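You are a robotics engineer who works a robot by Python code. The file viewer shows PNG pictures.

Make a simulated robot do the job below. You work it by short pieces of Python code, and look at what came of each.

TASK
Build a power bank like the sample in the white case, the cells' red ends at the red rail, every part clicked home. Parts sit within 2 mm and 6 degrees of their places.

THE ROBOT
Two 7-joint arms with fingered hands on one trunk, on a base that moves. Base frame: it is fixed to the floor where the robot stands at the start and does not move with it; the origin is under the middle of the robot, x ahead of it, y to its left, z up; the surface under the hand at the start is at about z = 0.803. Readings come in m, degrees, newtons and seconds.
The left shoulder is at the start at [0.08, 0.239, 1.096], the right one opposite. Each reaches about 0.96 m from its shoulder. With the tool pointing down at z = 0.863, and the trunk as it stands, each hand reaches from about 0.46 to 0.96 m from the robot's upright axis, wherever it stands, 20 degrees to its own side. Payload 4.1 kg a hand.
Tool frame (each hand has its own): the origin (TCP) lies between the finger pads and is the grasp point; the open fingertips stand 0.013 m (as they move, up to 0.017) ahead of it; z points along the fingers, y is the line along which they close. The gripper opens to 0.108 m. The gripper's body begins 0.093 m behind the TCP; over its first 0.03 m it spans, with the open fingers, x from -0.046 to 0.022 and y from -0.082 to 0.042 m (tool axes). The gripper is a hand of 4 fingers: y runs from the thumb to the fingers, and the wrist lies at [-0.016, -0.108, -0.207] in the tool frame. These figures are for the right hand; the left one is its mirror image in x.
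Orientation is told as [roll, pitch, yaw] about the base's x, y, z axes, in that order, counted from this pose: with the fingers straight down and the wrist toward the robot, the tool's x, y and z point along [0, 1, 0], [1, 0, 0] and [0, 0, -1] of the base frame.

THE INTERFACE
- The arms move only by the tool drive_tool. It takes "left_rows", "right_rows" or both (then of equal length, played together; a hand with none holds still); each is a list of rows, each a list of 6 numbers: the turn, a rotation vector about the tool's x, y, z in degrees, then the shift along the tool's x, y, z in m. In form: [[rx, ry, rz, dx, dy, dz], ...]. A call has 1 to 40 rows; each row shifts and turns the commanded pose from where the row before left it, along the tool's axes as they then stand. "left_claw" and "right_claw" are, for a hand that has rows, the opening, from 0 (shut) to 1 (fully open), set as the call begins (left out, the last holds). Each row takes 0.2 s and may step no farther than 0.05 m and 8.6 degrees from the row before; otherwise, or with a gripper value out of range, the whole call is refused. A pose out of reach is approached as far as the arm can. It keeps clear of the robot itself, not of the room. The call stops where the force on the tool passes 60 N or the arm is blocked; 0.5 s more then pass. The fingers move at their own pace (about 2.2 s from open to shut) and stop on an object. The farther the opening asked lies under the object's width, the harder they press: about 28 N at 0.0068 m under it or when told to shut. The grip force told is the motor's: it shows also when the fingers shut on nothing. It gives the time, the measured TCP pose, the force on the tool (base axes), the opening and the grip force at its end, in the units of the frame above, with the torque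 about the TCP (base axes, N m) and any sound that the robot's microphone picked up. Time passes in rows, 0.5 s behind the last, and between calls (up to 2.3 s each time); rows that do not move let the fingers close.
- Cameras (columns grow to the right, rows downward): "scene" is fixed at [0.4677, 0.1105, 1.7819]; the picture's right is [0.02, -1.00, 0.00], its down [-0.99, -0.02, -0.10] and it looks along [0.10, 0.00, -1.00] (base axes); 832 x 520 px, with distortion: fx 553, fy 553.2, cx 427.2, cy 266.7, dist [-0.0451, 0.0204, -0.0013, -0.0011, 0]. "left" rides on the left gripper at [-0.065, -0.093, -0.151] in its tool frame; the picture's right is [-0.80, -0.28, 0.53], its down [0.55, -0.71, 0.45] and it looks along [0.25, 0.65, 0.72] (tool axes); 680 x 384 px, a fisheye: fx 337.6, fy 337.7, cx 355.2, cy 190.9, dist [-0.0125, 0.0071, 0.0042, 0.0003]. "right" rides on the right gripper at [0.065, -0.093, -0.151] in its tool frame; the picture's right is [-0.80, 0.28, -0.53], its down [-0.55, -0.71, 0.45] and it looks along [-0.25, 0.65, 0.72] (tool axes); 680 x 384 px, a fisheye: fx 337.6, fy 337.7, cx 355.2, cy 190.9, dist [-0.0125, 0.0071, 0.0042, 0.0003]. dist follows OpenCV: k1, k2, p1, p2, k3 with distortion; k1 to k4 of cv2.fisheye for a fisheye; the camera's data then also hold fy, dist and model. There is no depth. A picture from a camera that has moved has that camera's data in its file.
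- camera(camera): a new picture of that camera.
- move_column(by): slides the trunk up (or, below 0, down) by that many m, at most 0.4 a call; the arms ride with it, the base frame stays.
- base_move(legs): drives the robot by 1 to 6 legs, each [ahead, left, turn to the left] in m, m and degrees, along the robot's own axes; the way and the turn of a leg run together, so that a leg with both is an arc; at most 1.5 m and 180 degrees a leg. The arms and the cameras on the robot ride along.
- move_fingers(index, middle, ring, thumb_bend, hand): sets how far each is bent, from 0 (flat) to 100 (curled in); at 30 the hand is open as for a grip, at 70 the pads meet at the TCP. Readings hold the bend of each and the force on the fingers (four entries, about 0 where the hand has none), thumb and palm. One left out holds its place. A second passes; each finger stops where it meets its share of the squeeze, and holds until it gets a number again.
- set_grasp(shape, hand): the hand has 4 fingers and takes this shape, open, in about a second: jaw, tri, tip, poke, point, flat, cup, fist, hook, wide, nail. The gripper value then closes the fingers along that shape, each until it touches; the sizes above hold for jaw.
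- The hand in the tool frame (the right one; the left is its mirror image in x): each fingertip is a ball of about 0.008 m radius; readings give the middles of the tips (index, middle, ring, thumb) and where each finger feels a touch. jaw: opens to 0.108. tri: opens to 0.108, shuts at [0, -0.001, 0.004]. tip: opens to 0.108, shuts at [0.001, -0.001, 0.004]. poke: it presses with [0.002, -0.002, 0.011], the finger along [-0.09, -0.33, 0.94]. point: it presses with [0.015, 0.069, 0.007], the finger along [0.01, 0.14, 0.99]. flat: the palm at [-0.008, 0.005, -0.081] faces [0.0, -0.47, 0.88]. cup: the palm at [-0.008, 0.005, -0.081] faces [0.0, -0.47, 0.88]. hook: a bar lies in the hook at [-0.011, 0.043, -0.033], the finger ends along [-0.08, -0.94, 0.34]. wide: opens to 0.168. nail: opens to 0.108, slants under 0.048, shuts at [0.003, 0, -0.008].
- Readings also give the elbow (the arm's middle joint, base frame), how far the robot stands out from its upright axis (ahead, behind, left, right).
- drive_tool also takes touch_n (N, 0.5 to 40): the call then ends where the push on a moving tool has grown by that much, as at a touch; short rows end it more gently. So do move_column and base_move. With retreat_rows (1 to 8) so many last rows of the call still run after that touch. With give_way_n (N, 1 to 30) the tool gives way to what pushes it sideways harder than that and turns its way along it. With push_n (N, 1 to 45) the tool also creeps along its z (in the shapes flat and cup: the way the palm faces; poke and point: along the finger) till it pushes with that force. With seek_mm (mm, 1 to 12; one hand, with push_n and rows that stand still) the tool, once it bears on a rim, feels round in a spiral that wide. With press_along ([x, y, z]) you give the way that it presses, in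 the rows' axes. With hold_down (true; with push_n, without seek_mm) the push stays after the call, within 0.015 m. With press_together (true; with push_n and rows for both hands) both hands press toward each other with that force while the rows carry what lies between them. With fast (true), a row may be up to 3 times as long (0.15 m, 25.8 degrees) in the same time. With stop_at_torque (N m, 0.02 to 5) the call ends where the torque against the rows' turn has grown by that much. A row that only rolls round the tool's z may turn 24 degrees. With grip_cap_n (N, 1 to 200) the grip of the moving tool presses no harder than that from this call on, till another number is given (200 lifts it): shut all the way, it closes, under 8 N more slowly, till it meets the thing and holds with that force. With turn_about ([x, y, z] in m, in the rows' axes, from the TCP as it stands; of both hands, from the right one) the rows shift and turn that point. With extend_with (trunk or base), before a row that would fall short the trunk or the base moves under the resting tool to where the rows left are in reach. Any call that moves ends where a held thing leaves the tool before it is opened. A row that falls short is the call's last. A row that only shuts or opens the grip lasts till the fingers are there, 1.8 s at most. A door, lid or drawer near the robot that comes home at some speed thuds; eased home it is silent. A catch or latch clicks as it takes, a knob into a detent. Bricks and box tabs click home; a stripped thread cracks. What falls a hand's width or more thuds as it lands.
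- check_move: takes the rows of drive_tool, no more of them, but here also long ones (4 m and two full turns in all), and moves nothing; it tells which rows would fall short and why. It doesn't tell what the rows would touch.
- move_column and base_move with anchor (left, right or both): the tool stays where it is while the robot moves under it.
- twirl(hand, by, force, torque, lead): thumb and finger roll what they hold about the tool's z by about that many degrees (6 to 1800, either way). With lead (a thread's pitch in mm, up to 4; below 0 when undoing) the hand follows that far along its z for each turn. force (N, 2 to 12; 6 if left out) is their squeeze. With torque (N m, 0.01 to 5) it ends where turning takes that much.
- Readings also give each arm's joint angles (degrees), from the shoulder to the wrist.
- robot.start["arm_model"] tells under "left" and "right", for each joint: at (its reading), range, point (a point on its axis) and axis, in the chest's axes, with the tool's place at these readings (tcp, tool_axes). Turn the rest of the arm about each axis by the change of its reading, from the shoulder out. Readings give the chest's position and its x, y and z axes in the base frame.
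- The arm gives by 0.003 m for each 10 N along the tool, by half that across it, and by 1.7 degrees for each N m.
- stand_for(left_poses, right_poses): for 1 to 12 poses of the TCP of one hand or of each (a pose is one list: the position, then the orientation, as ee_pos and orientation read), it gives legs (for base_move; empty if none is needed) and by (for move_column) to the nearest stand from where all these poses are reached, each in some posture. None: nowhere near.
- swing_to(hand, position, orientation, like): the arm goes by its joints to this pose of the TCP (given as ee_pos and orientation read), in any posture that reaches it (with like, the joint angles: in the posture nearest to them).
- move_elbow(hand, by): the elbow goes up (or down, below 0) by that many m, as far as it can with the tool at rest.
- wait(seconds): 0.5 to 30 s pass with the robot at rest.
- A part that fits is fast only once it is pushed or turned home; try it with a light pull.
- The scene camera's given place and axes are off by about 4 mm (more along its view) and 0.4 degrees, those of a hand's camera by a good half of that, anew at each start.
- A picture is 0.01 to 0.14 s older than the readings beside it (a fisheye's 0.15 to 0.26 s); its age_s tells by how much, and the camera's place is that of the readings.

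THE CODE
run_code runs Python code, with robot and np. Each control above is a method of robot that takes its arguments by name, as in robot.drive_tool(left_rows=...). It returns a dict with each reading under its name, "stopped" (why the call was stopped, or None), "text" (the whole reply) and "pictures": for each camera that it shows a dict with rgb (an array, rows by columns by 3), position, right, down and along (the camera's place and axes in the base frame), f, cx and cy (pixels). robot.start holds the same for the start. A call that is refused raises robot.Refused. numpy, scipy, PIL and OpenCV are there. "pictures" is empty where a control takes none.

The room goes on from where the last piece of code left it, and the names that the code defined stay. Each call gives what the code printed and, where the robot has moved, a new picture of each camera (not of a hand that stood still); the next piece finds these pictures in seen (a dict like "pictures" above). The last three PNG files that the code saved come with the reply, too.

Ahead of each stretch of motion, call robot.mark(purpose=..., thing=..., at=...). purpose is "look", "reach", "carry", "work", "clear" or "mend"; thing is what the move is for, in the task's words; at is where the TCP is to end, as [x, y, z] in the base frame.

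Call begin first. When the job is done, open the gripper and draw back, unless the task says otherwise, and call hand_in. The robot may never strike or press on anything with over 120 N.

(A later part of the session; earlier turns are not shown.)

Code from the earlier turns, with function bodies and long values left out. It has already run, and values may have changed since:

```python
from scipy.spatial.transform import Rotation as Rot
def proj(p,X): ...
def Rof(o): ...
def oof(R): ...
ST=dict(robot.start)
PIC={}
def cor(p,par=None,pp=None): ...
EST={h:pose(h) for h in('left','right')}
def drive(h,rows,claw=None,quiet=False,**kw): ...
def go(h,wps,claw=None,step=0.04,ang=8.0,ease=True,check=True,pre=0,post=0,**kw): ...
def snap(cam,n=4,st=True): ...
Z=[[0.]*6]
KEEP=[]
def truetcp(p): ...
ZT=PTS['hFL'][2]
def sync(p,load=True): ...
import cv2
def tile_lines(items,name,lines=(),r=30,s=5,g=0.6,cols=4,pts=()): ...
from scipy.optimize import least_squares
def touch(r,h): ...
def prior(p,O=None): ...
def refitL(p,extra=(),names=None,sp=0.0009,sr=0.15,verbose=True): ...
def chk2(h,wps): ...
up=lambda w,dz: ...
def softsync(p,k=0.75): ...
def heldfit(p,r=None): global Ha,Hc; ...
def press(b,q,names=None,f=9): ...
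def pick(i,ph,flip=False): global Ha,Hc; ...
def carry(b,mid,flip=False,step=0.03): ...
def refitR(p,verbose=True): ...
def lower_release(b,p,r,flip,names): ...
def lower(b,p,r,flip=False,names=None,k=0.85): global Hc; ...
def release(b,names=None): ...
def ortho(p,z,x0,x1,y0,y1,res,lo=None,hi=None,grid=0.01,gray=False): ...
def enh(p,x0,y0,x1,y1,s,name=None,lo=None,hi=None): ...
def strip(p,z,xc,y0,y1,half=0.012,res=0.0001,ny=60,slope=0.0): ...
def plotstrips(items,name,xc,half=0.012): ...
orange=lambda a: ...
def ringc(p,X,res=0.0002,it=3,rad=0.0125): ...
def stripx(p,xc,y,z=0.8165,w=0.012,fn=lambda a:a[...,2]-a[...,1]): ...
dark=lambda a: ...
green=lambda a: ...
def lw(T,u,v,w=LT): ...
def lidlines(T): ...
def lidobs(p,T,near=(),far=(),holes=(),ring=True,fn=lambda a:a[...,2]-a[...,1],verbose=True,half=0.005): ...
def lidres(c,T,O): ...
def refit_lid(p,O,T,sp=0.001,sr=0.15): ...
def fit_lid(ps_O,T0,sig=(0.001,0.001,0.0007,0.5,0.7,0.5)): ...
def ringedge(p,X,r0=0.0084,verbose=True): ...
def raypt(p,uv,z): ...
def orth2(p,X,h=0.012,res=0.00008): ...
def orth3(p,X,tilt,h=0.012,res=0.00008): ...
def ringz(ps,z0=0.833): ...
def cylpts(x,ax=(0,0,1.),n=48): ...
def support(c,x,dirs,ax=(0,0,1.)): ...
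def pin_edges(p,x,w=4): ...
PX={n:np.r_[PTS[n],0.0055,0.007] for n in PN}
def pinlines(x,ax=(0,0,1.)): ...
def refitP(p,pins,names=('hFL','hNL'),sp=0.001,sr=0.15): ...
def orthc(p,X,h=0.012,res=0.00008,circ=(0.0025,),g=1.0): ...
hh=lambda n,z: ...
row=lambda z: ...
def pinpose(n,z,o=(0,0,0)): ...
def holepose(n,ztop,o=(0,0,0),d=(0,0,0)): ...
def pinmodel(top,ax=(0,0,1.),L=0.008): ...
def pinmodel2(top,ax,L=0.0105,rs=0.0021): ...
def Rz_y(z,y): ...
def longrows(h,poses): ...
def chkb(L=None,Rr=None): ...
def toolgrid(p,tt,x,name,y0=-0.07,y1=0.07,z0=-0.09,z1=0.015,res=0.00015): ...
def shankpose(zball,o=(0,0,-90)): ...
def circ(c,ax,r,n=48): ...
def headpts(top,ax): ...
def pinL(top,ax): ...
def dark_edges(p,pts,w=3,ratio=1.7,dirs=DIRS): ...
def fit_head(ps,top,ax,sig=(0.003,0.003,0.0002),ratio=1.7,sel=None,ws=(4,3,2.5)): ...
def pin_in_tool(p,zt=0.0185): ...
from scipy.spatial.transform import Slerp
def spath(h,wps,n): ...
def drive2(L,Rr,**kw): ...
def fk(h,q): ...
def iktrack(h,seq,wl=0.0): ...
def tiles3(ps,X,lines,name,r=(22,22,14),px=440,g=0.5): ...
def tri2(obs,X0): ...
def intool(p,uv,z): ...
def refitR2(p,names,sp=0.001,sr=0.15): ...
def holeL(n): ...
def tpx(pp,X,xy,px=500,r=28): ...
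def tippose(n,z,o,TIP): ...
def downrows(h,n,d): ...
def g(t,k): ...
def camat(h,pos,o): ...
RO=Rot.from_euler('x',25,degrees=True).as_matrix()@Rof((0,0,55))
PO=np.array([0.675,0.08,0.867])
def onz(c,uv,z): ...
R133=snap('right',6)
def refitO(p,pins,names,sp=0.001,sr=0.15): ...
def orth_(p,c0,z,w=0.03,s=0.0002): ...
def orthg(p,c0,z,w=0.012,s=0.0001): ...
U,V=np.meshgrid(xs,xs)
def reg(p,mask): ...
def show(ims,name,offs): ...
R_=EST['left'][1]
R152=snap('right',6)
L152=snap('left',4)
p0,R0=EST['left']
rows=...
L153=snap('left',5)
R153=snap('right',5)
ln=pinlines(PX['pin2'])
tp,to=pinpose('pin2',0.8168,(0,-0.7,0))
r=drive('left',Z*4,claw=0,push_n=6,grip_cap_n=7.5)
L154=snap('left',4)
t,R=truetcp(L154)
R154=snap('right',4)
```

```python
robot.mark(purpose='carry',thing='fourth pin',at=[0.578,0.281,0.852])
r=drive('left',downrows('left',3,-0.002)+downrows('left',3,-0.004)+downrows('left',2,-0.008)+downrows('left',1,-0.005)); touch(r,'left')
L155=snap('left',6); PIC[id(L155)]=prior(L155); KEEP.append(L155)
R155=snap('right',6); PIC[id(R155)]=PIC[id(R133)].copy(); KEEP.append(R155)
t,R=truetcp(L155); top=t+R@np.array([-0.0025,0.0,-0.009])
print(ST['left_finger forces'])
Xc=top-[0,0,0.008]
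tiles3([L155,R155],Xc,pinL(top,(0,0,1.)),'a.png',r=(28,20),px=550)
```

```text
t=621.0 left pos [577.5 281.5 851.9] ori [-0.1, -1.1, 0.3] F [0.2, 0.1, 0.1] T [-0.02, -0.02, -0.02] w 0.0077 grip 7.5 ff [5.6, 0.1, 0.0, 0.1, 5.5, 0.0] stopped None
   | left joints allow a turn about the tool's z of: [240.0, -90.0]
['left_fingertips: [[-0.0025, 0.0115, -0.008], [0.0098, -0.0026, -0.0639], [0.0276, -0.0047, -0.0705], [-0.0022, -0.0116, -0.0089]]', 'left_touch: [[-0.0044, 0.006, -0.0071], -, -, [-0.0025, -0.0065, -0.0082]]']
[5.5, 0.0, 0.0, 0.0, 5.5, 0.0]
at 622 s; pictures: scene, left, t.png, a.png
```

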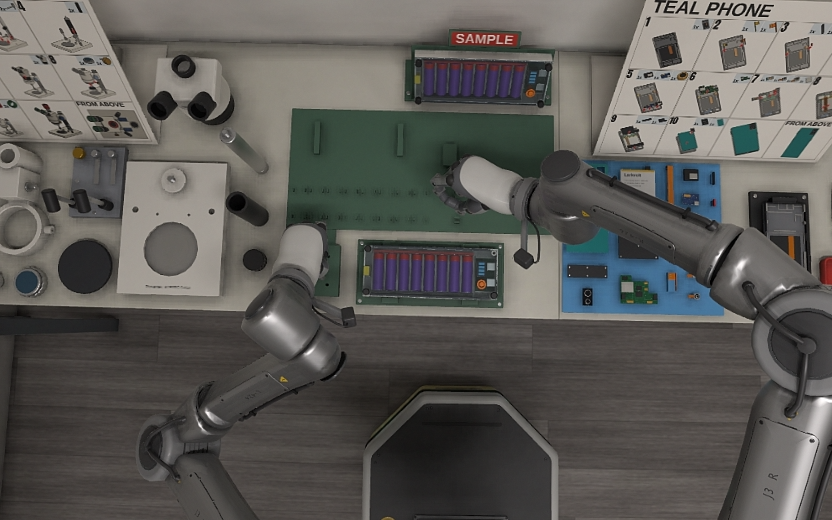

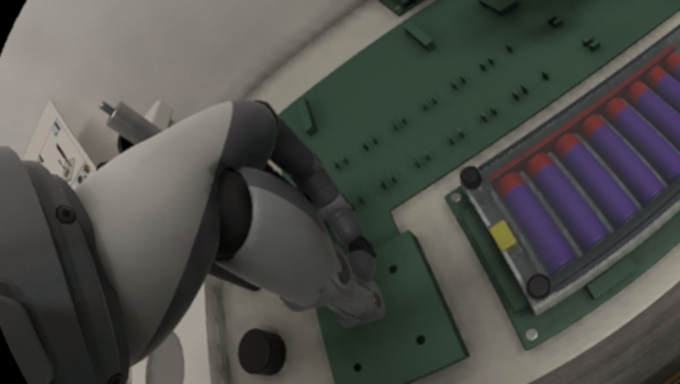

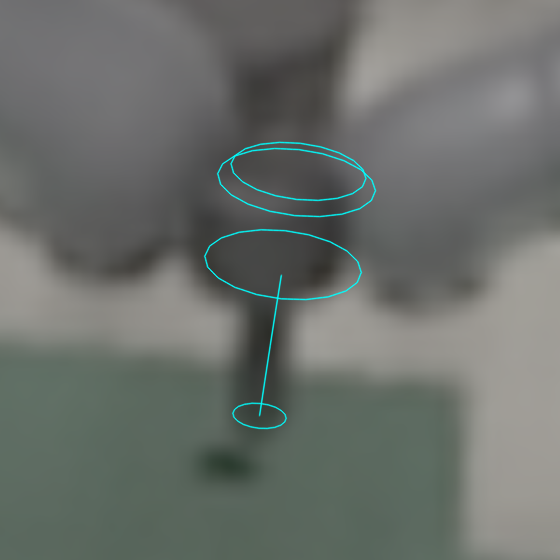

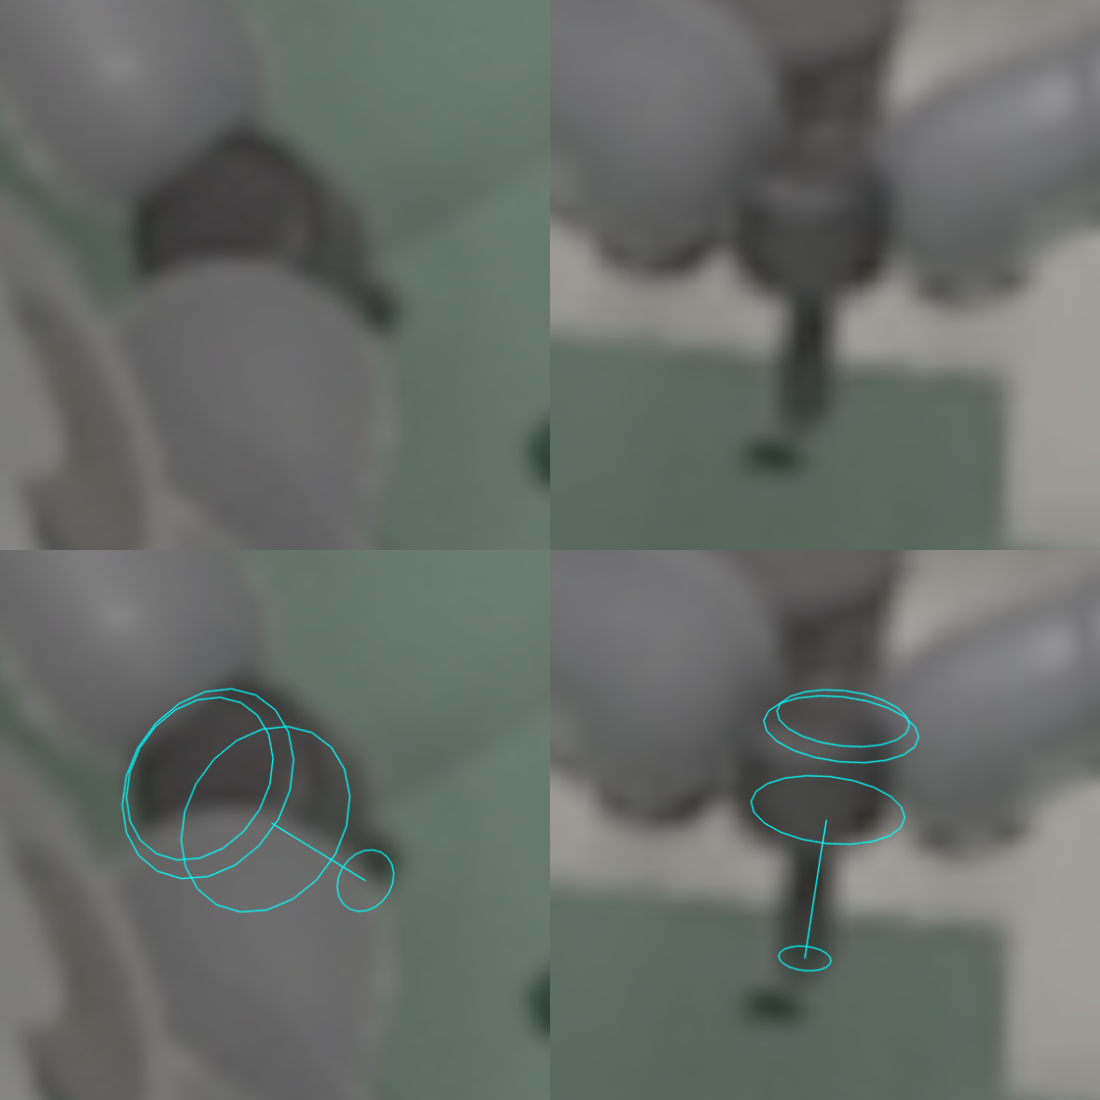

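```python
tip=tri2([(L155,tpx(L155,Xc,(372,322),550,28)),(R155,tpx(R155,Xc,(254,412),550,20))],top-[0,0,0.018])
hc=top-[0,0,0.004]
hd=tri2([(L155,proj(cor(L155),hc)+np.array([17,-3])/9.8),(R155,tpx(R155,Xc,(266,222),550,20))],hc)
ax=hd-tip; print(np.linalg.norm(ax)); ax/=np.linalg.norm(ax); print(np.degrees(ax[:2]))
TIP=R.T@(tip-t); AXT=R.T@ax; print((TIP*1000).round(1))
sync(L155,load=False)
o=np.array(oof(R))+[np.degrees(ax[1])*0.5,-np.degrees(ax[0])*0.9,0]; o[2]=0; print(o)
tp,to=tippose('hFR',0.8385,o,TIP); print(tp)
p0,R0=EST['left']; n=26
rowsL,sq=spath('left',[(np.array([0.570,0.21,0.856]),Slerp([0,1],Rot.from_matrix([R0,Rof(o)]))(0.3).as_matrix(),0.23),(np.array([0.580,0.06,0.853]),Rof(o),0.7),(tp+[-0.0005,0.007,0.003],Rof(o),0.91),(tp+[0,0.001,0],Rof(o),1.0)],n)
print(np.round([np.linalg.norm(w[3:]) for w in rowsL],3))
PO2=PO+[-0.002,-0.218,0]
rowsR,sr_=spath('right',[(PO2,RO,1.0)],18); rowsR=rowsR+Z*(n-18)
print(np.round([a[0][1]-b[0][1] for a,b in zip(sq,sr_+[sr_[-1]]*8)],3))
print(robot.check_move(left_rows=rowsL,right_rows=rowsR)['text']); print(ST['left_elbow'],ST['right_elbow'])
```

```text
tri [578.9 277.2 843.2] [ 0.06  0.06  0.13 -0.08]
tri [577.8 276.5 857.9] [ 0.16  0.16  0.33 -0.2 ]
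0.014721588185397871
[-4.3009 -2.6999]
[-3.1 -0.2  9. ]
[-1.3834  3.0725  0.    ]
[ 0.5887 -0.0077  0.8474]
[0.005 0.01  0.013 0.013 0.013 0.013 0.013 0.013 0.013 0.013 0.013 0.013 0.013 0.013 0.013 0.013 0.013 0.013 0.014 0.015 0.013 0.011 0.006 0.004
 0.002 0.001]
[0.201 0.201 0.202 0.203 0.204 0.205 0.205 0.206 0.206 0.206 0.206 0.206 0.206 0.206 0.206 0.207 0.203 0.195 0.181 0.166 0.153 0.143 0.137 0.133
 0.131 0.131]
every row is in reach
left fingertips at the last pose, as now bent (base frame): [[0.598, -0.008, 0.853], [0.588, 0.005, 0.909], [0.586, 0.023, 0.916], [0.575, -0.007, 0.855]]
right fingertips at the last pose, as now bent (base frame): [[0.671, -0.139, 0.877], [0.677, -0.174, 0.922], [0.691, -0.188, 0.924], [0.665, -0.149, 0.873]]
[0.2552, 0.4997, 0.8743] [0.4531, -0.2846, 1.2382]
at 622 s; pictures: scene
```

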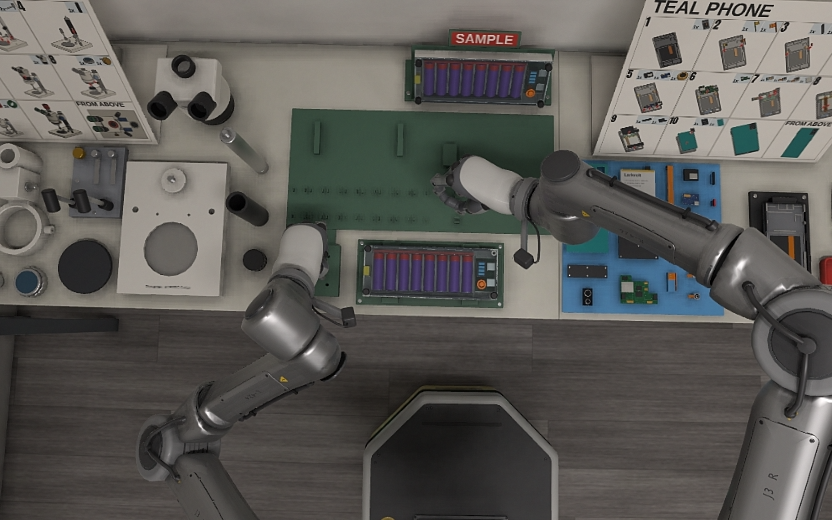

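```python
robot.mark(purpose='carry',thing='fourth pin',at=[round(float(v),4) for v in tippose('hFR',0.823,o,TIP)[0]])
r=drive2(rowsL,rowsR); touch(r,'left'); print(ST['left_elbow'],ST['right_elbow'])
L156=snap('left',8); refitL(L156,names=['hFR','btn','gauge','dot'])
R156=snap('right',8); refitR2(R156,['hFR','btn','gauge','dot'])
t,R=truetcp(L156); tip=t+R@TIP; ax=R@AXT; print('tip-hole',((tip-hh('hFR',0.8323))*1000).round(1),np.degrees(ax[:2]).round(1))
Xc=hh('hFR',0.840)
tiles3([L156,R156],Xc,pinL(tip+0.0185*ax,ax)+holeL('hFR'),'a.png',r=(30,25),px=550)
```

```text
t=628.4 left pos [587.9  -4.6 846.5] ori [-1.4, 2.6, 0.0] F [-0.5, 0.2, 0.1] T [0.01, -0.05, -0.01] w 0.0078 grip 7.4 ff [5.9, 0.0, 0.0, 0.0, 5.9, 0.1] stopped None
   | left joints allow a turn about the tool's z of: [250.0, -80.0]
   | right joints allow a turn about the tool's z of: [60.0, -110.0]
t=628.4 right pos [ 671.4 -139.5  867.2] ori [15.1, -19.8, 52.3] F [0.6, 0.1, -0.1] T [0.01, 0.01, -0.01] w 0.0 grip 8.0 ff [0.0, 0.0, 0.1, 0.1, 0.0, 0.0] stopped None
   | left joints allow a turn about the tool's z of: [250.0, -80.0]
   | right joints allow a turn about the tool's z of: [60.0, -110.0]
['left_fingertips: [[-0.0025, 0.0115, -0.008], [0.0098, -0.0026, -0.0639], [0.0276, -0.0047, -0.0705], [-0.0022, -0.0116, -0.0089]]', 'left_touch: [[-0.0034, 0.007, -0.007], -, -, [-0.0036, -0.0052, -0.0071]]']
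[0.4191, 0.325, 0.9322] [0.4017, -0.4211, 1.249]
no marks
hFR no 0.72254175
btn no 0.20347284
gauge no 0.6143295
dot no 0.40651074

Traceback (most recent call last):
  File "code315", line 5, in <module>
    R156=snap('right',8); refitR2(R156,['hFR','btn','gauge','dot'])
                          ~~~~~~~^^^^^^^^^^^^^^^^^^^^^^^^^^^^^^^^^^
  File "code268", line 10, in refitR2
    s=least_squares(fun,np.zeros(6),x_scale=1e-3); PIC[id(p)]=s.x
  File "code268", line 9, in <lambda>
    fun=lambda d: np.r_[((proj(cor(p,None,d),X)-UV)/S).ravel(),d[:3]/np.radians(sr),d[3:]/sp]
                          ~~~~^^^^^^^^^^^^^^^^^
  File "code3", line 18, in proj
    return np.stack([p['f']*x+p['cx'],p['fy']*y+p['cy']],-1).reshape(sh+(2,))
           ~~~~~~~~~~~~~~~~~~~~~~~~~~~~~~~~~~~~~~~~~~~~~~~~~~~~~~~~~^^^^^^^^^
ValueError: cannot reshape array of size 0 into shape (2,)
at 629 s; pictures: scene, right, left
```

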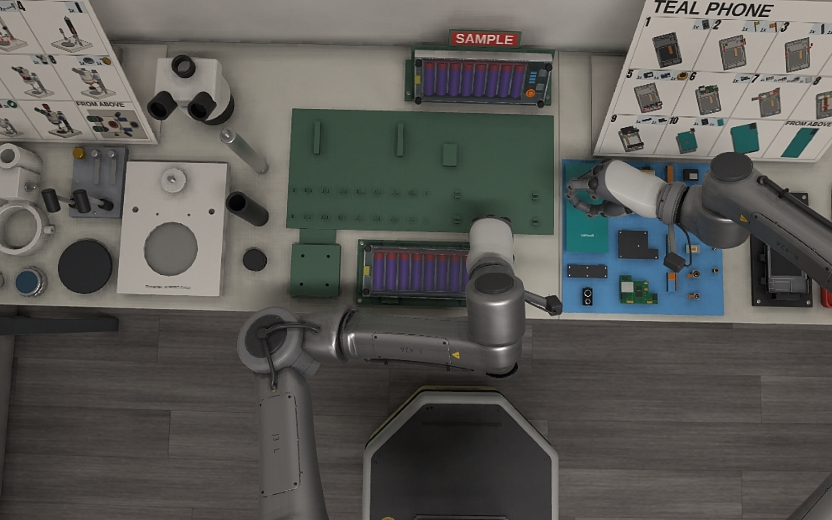

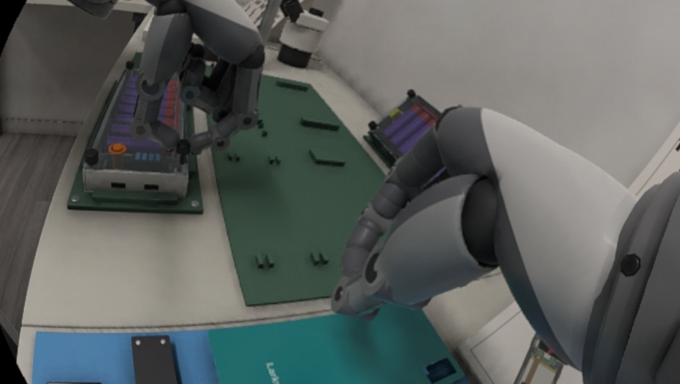

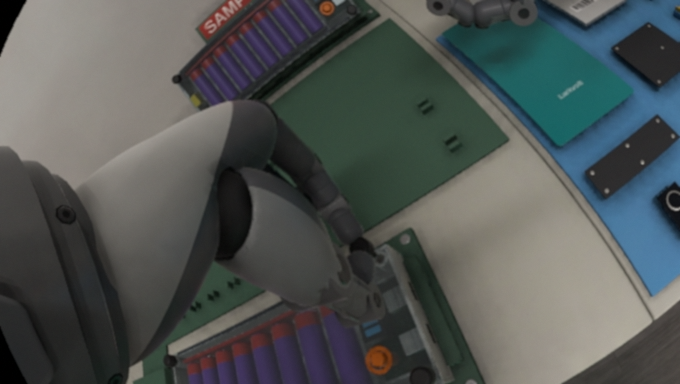

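```python
PIC[id(L156)]=prior(L156); PIC[id(R156)]=PIC[id(R133)].copy()
t,R=truetcp(L156); tip=t+R@TIP; ax=R@AXT; print('tip-hole',((tip-hh('hFR',0.8323))*1000).round(1),np.degrees(ax[:2]).round(1))
Xc=hh('hFR',0.839)
tiles3([L156,R156],Xc,pinL(tip+0.0185*ax,ax)+holeL('hFR'),'a.png',r=(30,25),px=550)
```

```text
tip-hole [0.4 1.7 5.7] [-0.8 -1.4]
at 629 s; pictures: t.png, a.png
```

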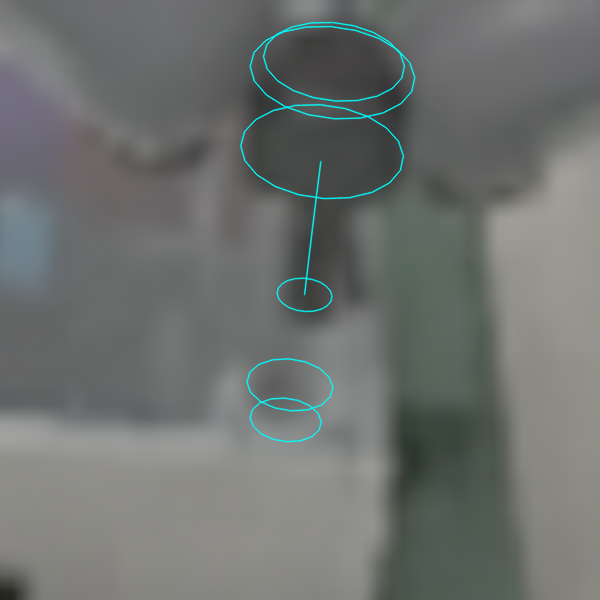

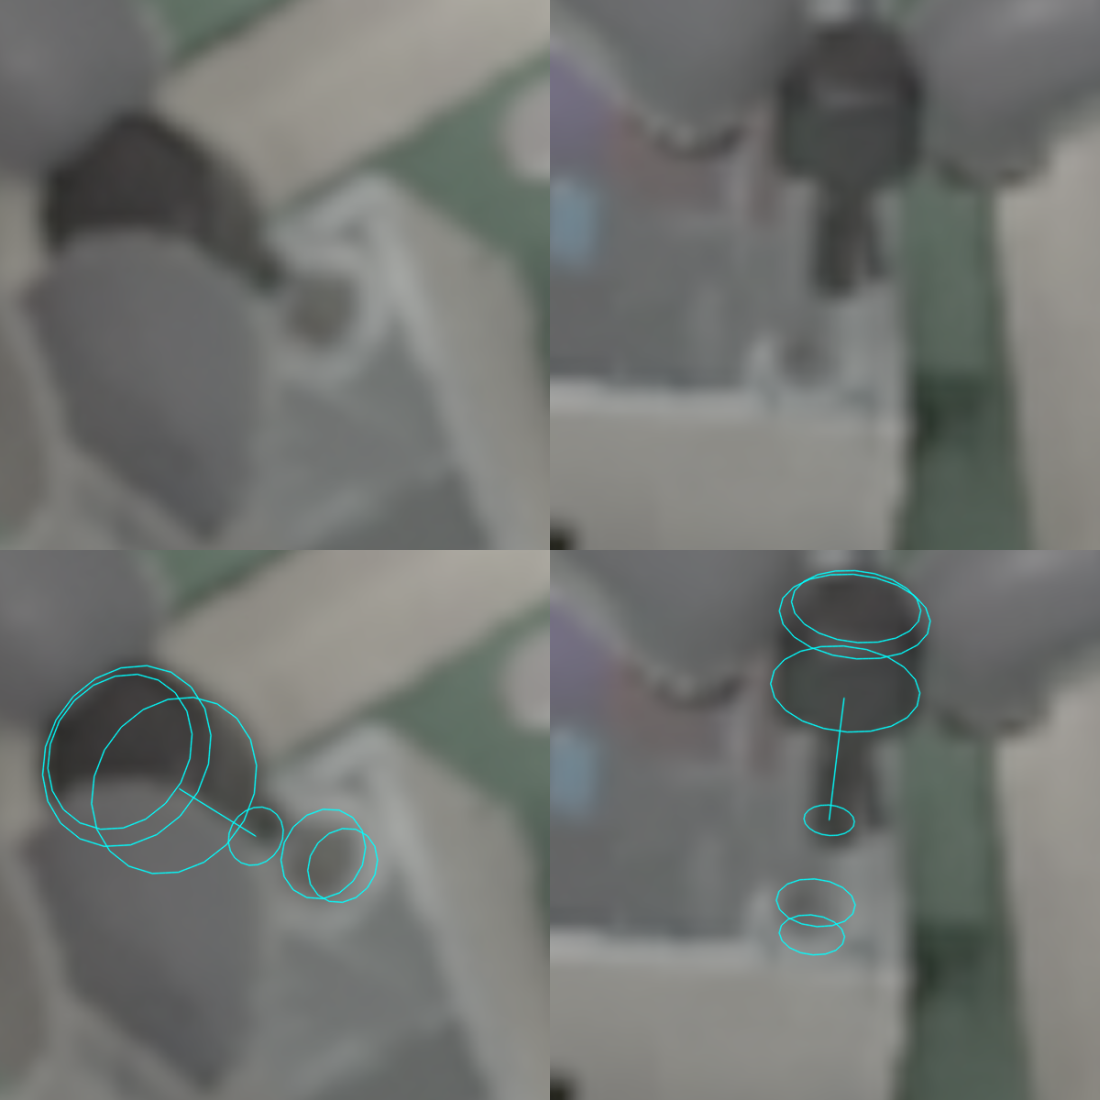

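```python
hm=tri2([(L156,tpx(L156,Xc,(321,313),550,30)),(R156,tpx(R156,Xc,(254,359),550,25))],hh('hFR',ZT))
tipm=tri2([(L156,tpx(L156,Xc,(257,284),550,30)),(R156,tpx(R156,Xc,(286,281),550,25))],tip)
hc=tip+0.0145*ax
hd=tri2([(L156,proj(cor(L156),hc)+np.array([3,-2])/9.17),(R156,tpx(R156,Xc,(299,103),550,25))],hc)
a=hd-tipm; print(np.linalg.norm(a)); a/=np.linalg.norm(a); print('tilt',np.degrees(a[:2]).round(1))
print((hh('hFR',ZT)*1000).round(1),'tip-hole',((tipm-hm)*1000).round(1))
tile_lines([(R156,hh('hFR',0.83)+[-0.03,0,0])],'a.png',lines=holeL('hFR')+pinL(hh('hNR',0.8403),(0,0,1.)),r=65,s=8,g=0.8,cols=1)
tile_lines([(L156,hh('hFR',0.83)+[-0.035,0,0])],'b.png',lines=holeL('hFR')+pinL(hh('hNR',0.8403),(0,0,1.)),r=75,s=7,g=0.8,cols=1)
```

```text
tri [587.6 -10.5 831.6] [ 0.26  0.25  0.44 -0.25]
tri [589.1  -9.1 837.2] [-0.03 -0.03 -0.05  0.03]
tri [588.1 -10.  852.7] [-0.03 -0.03 -0.06  0.03]
0.015508614541806789
tilt [-3.5 -3.3]
[588.  -11.  829.5] tip-hole [1.4 1.4 5.7]
at 629 s; pictures: a.png, b.png
```

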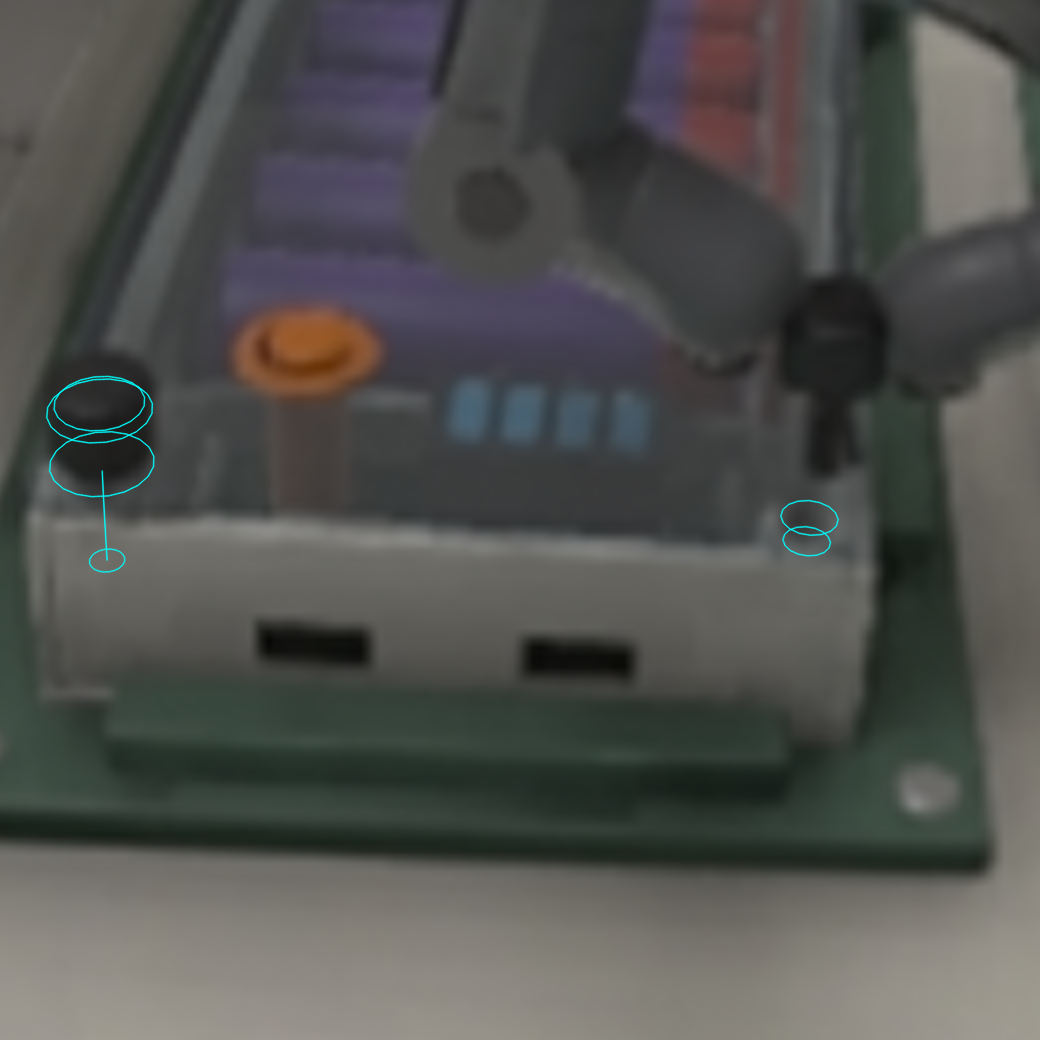

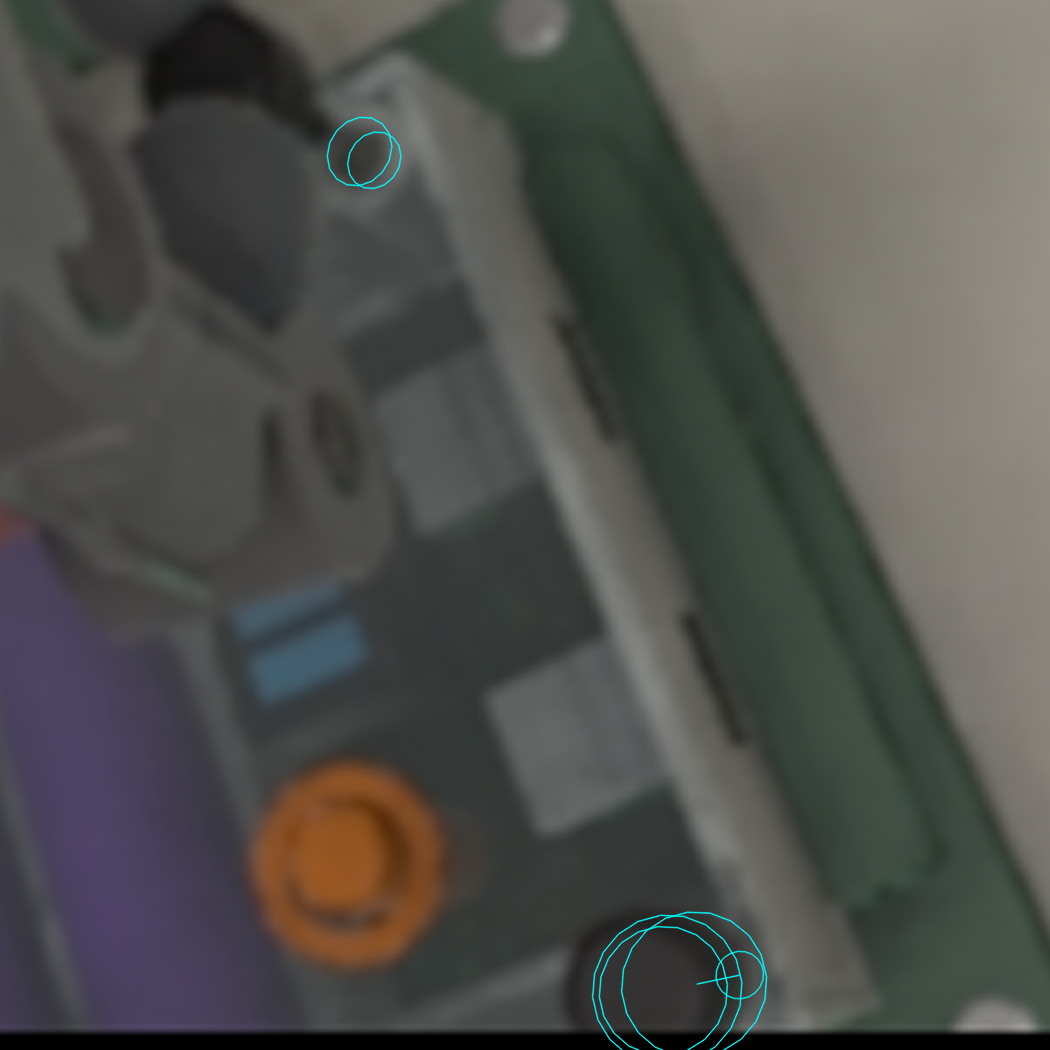

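```python
TIP=R.T@(tipm-t); AXT=R.T@a
dd=hh('hFR',ZT)-hm
PIC[id(L156)][3:]+=dd; PIC[id(R156)][3:]+=dd
sync(L156,load=False)
o=np.array(oof(R))+[-1.2,2.5,0]
tp,to=tippose('hFR',0.8343,o,TIP); tp=tp+[0,0.0003,0]; print(((tp-EST['left'][0])*1000).round(1))
r=go('left',[(tp,to)],step=0.0015,ang=1.0,touch_n=2.5)
L157=snap('left',8); PIC[id(L157)]=PIC[id(L156)].copy(); KEEP.append(L157)
R157=snap('right',8); PIC[id(R157)]=PIC[id(R156)].copy(); KEEP.append(R157)
c0=hh('hFR',ZT)
A=orthg(L156,c0,ZT).mean(2)
def reg2(p,mask,n=30):
    B=orthg(p,c0,ZT).mean(2); best=[]; a_=A[mask]-A[mask].mean()
    for du in range(-n,n+1):
        for dv in range(-n,n+1):
            b_=np.roll(B,(-dv,-du),(0,1))[mask]; b_=b_-b_.mean()
            best.append(((a_*b_).sum()/np.sqrt((a_**2).sum()*(b_**2).sum()),du,dv))
    best.sort(reverse=True); return best[0],B
m3=(U>3.0)&(U<9)&(V>-8.5)&(V<7)
b,B=reg2(L157,m3); print(b)
PIC[id(L157)][3:]+=np.array([b[2],b[1],0])*1e-4
t,R=truetcp(L157); tip=t+R@TIP; ax=R@AXT; print('tip-hole',((tip-hh('hFR',0.8323))*1000).round(1),np.degrees(ax[:2]).round(1))
Xc=hh('hFR',0.836)
tiles3([L157,R157],Xc,pinL(tip+0.0185*ax,ax)+holeL('hFR'),'a.png',r=(25,22),px=550)
show([A,orthg(L157,c0,ZT).mean(2)],'b.png',[(0,0),(0,0)])
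```

```text
[-1.  -0.9 -0.9]
t=630.9 left pos [586.2  -6.8 845.2] ori [-2.5, 5.1, -0.2] F [-0.4, -0.3, 0.5] T [0.0, 0.0, 0.02] w 0.0078 grip 7.7 ff [5.9, 0.0, 0.1, 0.0, 5.6, 0.0] stopped None
   | left joints allow a turn about the tool's z of: [250.0, -80.0]
(np.float32(0.8287161), 19, -4)
tip-hole [-0.9  1.   1.7] [-1.  -2.2]
at 632 s; pictures: scene, t.png, a.png, b.png
```

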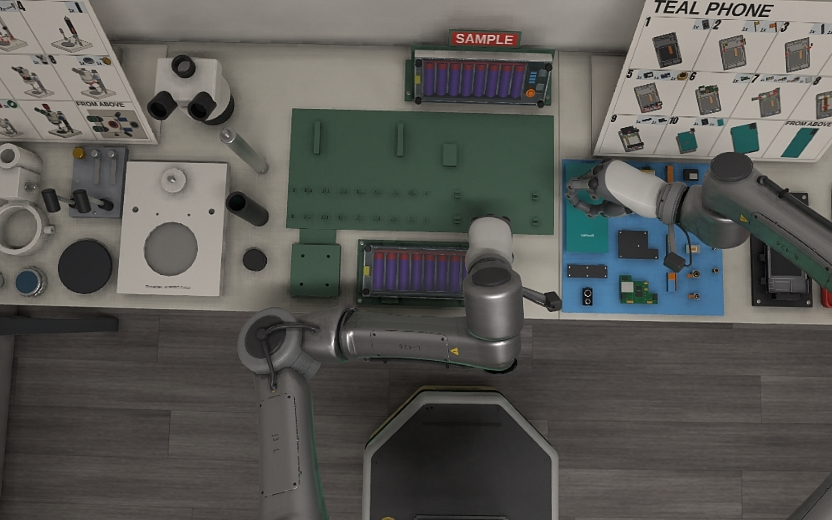

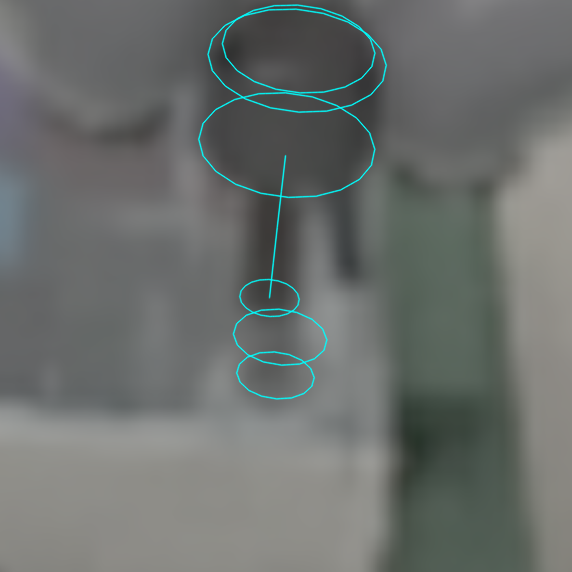

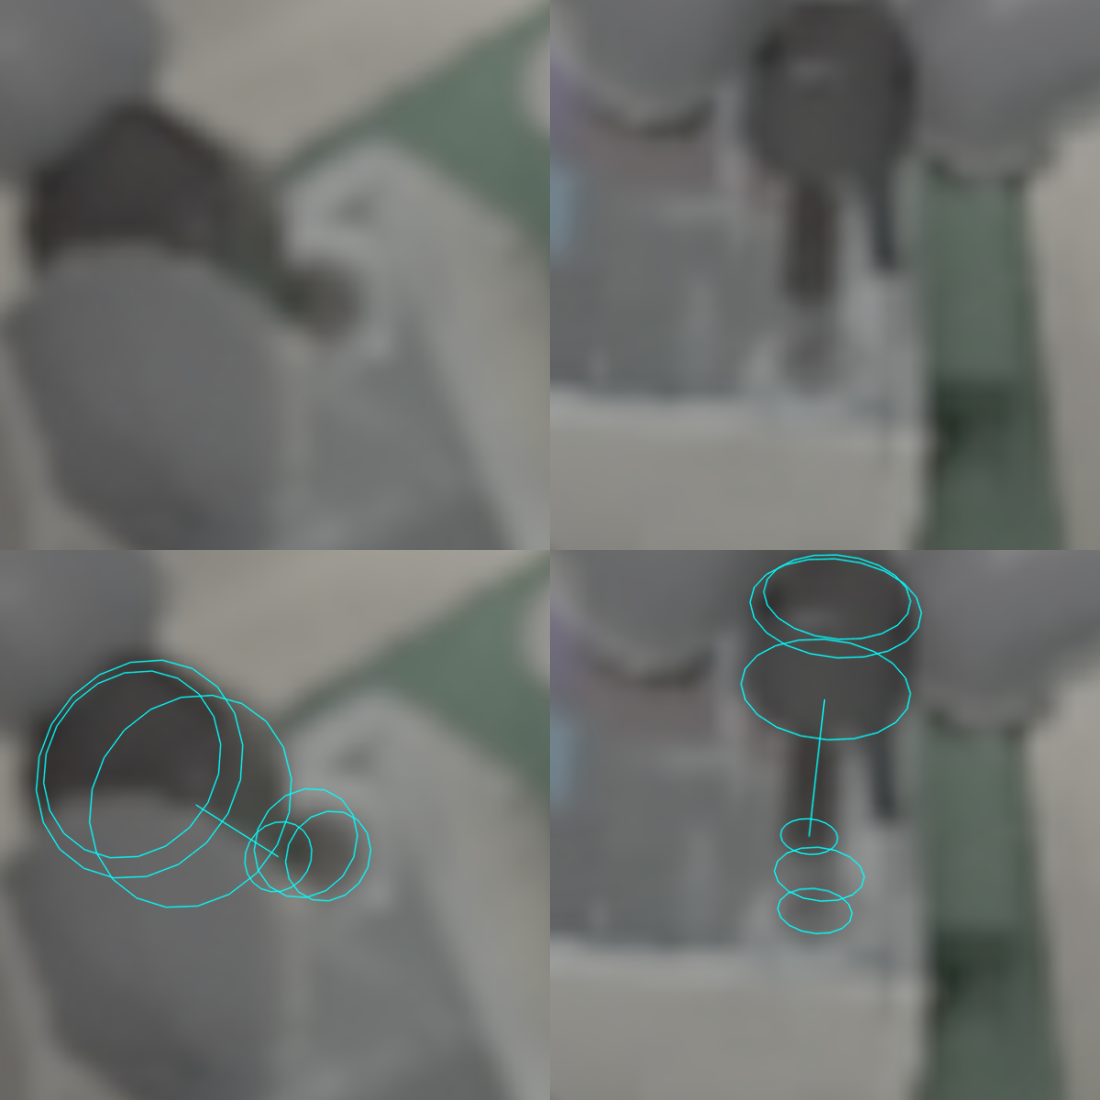

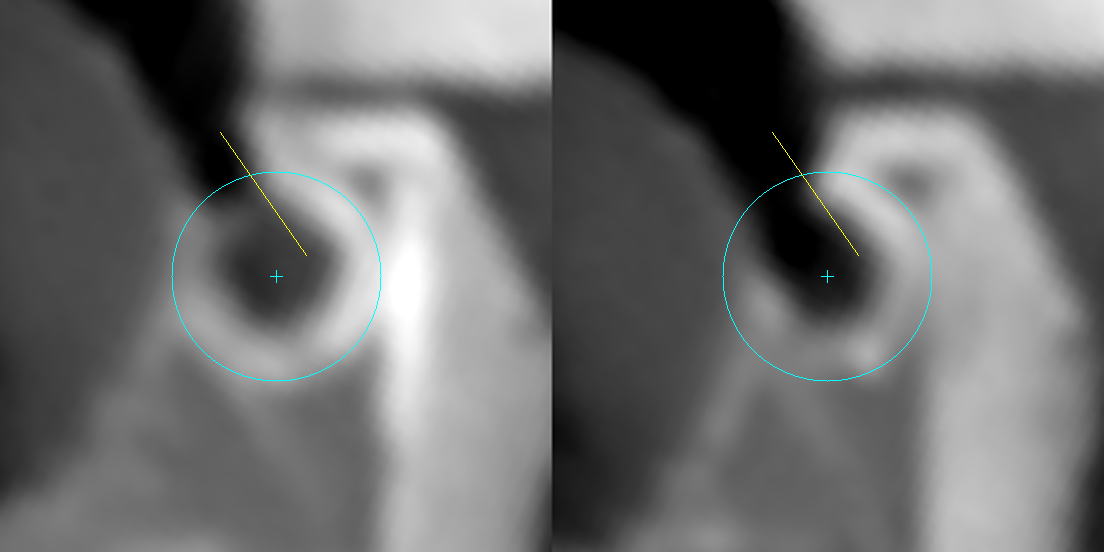

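```python
def gray(p): return cv2.cvtColor(np.clip(p['rgb'].astype(np.float32)*1.8,0,255).astype(np.uint8),cv2.COLOR_RGB2GRAY)
FE=[((405,240),0.808),((426,106),0.810),((452,143),0.810),((508,139),0.806),((378,359),0.833),((372,330),0.822),((397,341),0.822),((410,337),0.822),((385,292),0.822),((571,91),0.812),((590,176),0.808),((607,191),0.808),((658,121),0.808),((674,136),0.808),((561,143),0.812),((393,19),0.806),((328,9),0.835),((387,246),0.829),((421,376),0.838),((233,285),0.81),((214,296),0.81),((617,48),0.808),((660,84),0.808),((652,295),0.805)]
def track(p0,p1,FE,win=15,verbose=True):
    c0_=cor(p0); uv0=np.array([f[0] for f in FE],np.float32); X=np.array([onz(c0_,f[0],f[1]) for f in FE])
    pr=PIC[id(p1)].copy(); g0,g1=gray(p0),gray(p1)
    ini=proj(cor(p1),X).astype(np.float32)
    uv1,st,er=cv2.calcOpticalFlowPyrLK(g0,g1,uv0.reshape(-1,1,2),ini.reshape(-1,1,2).copy(),winSize=(win,win),maxLevel=1,flags=cv2.OPTFLOW_USE_INITIAL_FLOW,criteria=(3,50,0.001))
    uv1=uv1.reshape(-1,2); ok=(st.ravel()==1)&(uv1[:,1]>6)&(uv1[:,1]<378)&(uv1[:,0]<674)
    fun=lambda d: np.r_[((proj(cor(p1,None,pr+d),X[ok])-uv1[ok])/0.25).ravel(),d[:3]/np.radians(0.15),d[3:]/0.002]
    s=least_squares(fun,np.zeros(6),x_scale=1e-3,loss='soft_l1'); PIC[id(p1)]=pr+s.x
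    if verbose: print('track',ok.sum(),np.degrees(s.x[:3]).round(2),(s.x[3:]*1000).round(2),'res',(0.25*s.fun[:-6]).reshape(-1,2).round(1).tolist())
track(L156,L157,FE)
t,R=truetcp(L157); tip=t+R@TIP; ax=R@AXT; print('tip-hole',((tip-hh('hFR',0.8323))*1000).round(1),np.degrees(ax[:2]).round(1))
print('right: model tip',proj(cor(R157),tip).round(1),'seen',tpx(R157,Xc,(260,290),550,22).round(1))
tiles3([L157,R157],Xc,pinL(tip+0.0185*ax,ax)+holeL('hFR'),'a.png',r=(25,22),px=550)
```

```text
track 23 [ 0.02 -0.02  0.06] [-0.16 -0.49  0.52] res [[-0.1, 0.1], [0.0, -0.1], [0.3, -0.2], [0.1, -0.0], [-0.5, -0.4], [-0.3, -0.1], [0.0, 0.0], [0.1, 0.3], [-0.1, 0.2], [0.1, 0.0], [-0.0, -0.1], [-0.0, -0.2], [-0.0, -0.1], [-0.1, 0.1], [0.6, 0.1], [0.0, 0.0], [0.5, 0.3], [0.1, -0.1], [0.2, 0.2], [-0.3, -0.1], [-0.0, -0.1], [-0.2, -0.0], [-0.3, 0.1]]
tip-hole [-1.   0.6  2.2] [-1.  -2.2]
right: model tip [178.7 163.7] seen [178.9 163.8]
at 632 s; pictures: t.png, a.png
```

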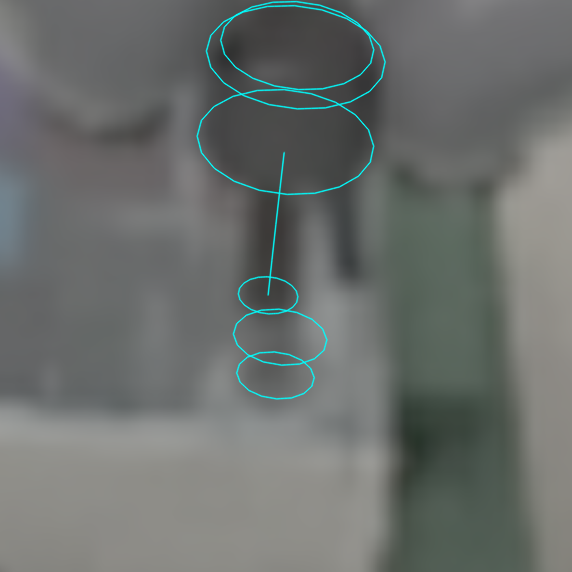

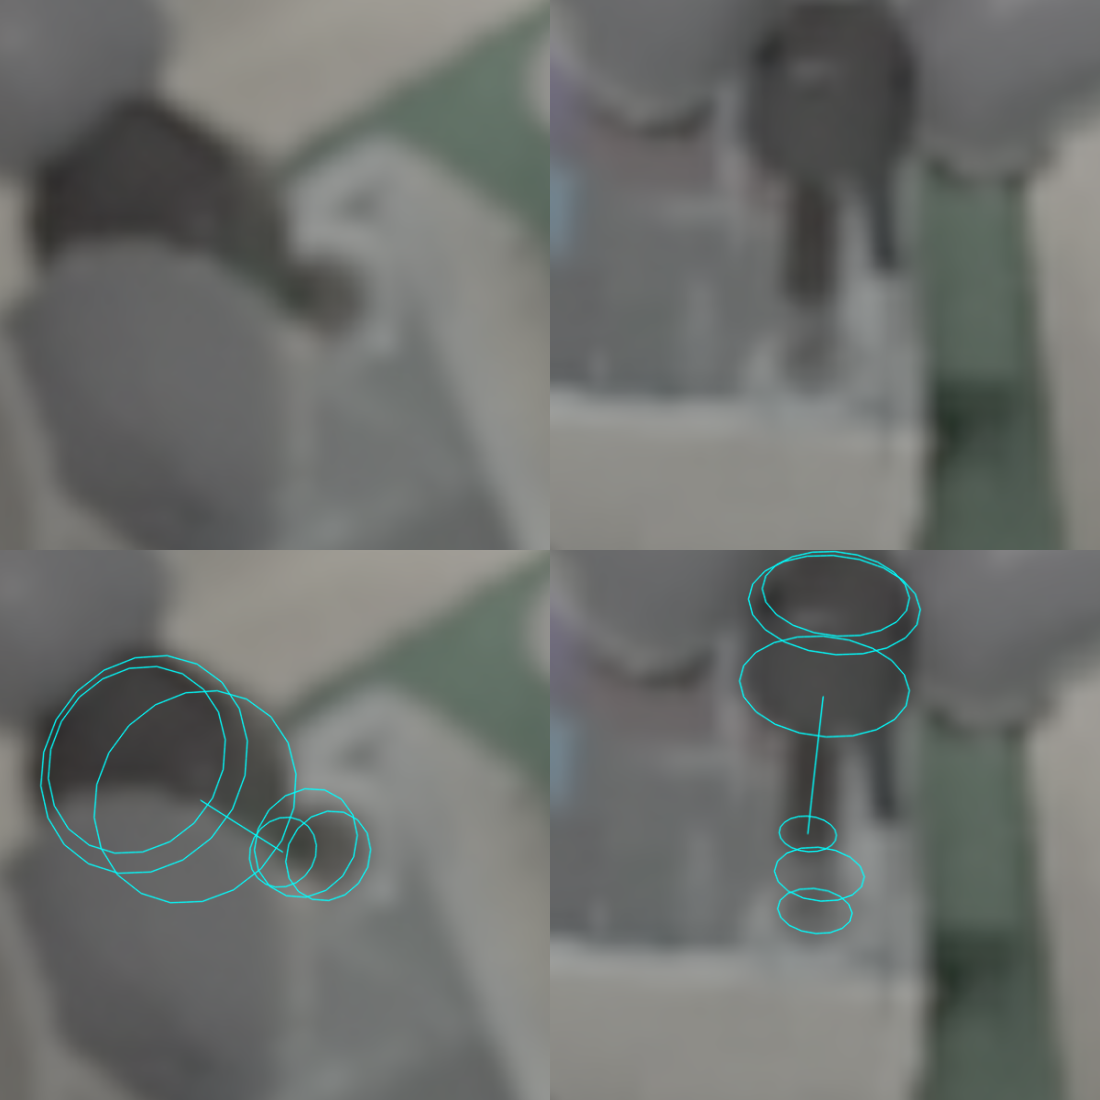

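```python
R_=EST['left'][1]
rows=[[0,0,0,*map(float,R_.T@np.array(v))] for v in ([0.0006,-0.0002,-0.0005],[0.0003,-0.0001,-0.0005])]
r=drive('left',rows,touch_n=2.5)
L158=snap('left',8); PIC[id(L158)]=PIC[id(L157)].copy(); KEEP.append(L158)
R158=snap('right',8); PIC[id(R158)]=PIC[id(R156)].copy(); KEEP.append(R158)
track(L156,L158,FE,verbose=False)
t,R=truetcp(L158); tip=t+R@TIP; ax=R@AXT; print('tip-hole',((tip-hh('hFR',0.8323))*1000).round(1),np.degrees(ax[:2]).round(1))
tiles3([L158,R158],Xc,pinL(tip+0.0185*ax,ax)+holeL('hFR'),'a.png',r=(25,22),px=550)
show([A,orthg(L158,c0,ZT).mean(2)],'b.png',[(0,0),(0,0)])
```

```text
t=632.9 left pos [586.7  -6.4 844.9] ori [-2.5, 5.1, -0.2] F [0.1, -0.1, -0.9] T [-0.01, 0.01, 0.02] w 0.0077 grip 8.0 ff [5.6, 0.1, 0.1, 0.0, 5.6, 0.0] stopped None
   | left joints allow a turn about the tool's z of: [250.0, -80.0]
tip-hole [0.  0.2 1.2] [-1.1 -2.2]
at 634 s; pictures: scene, t.png, a.png, b.png
```

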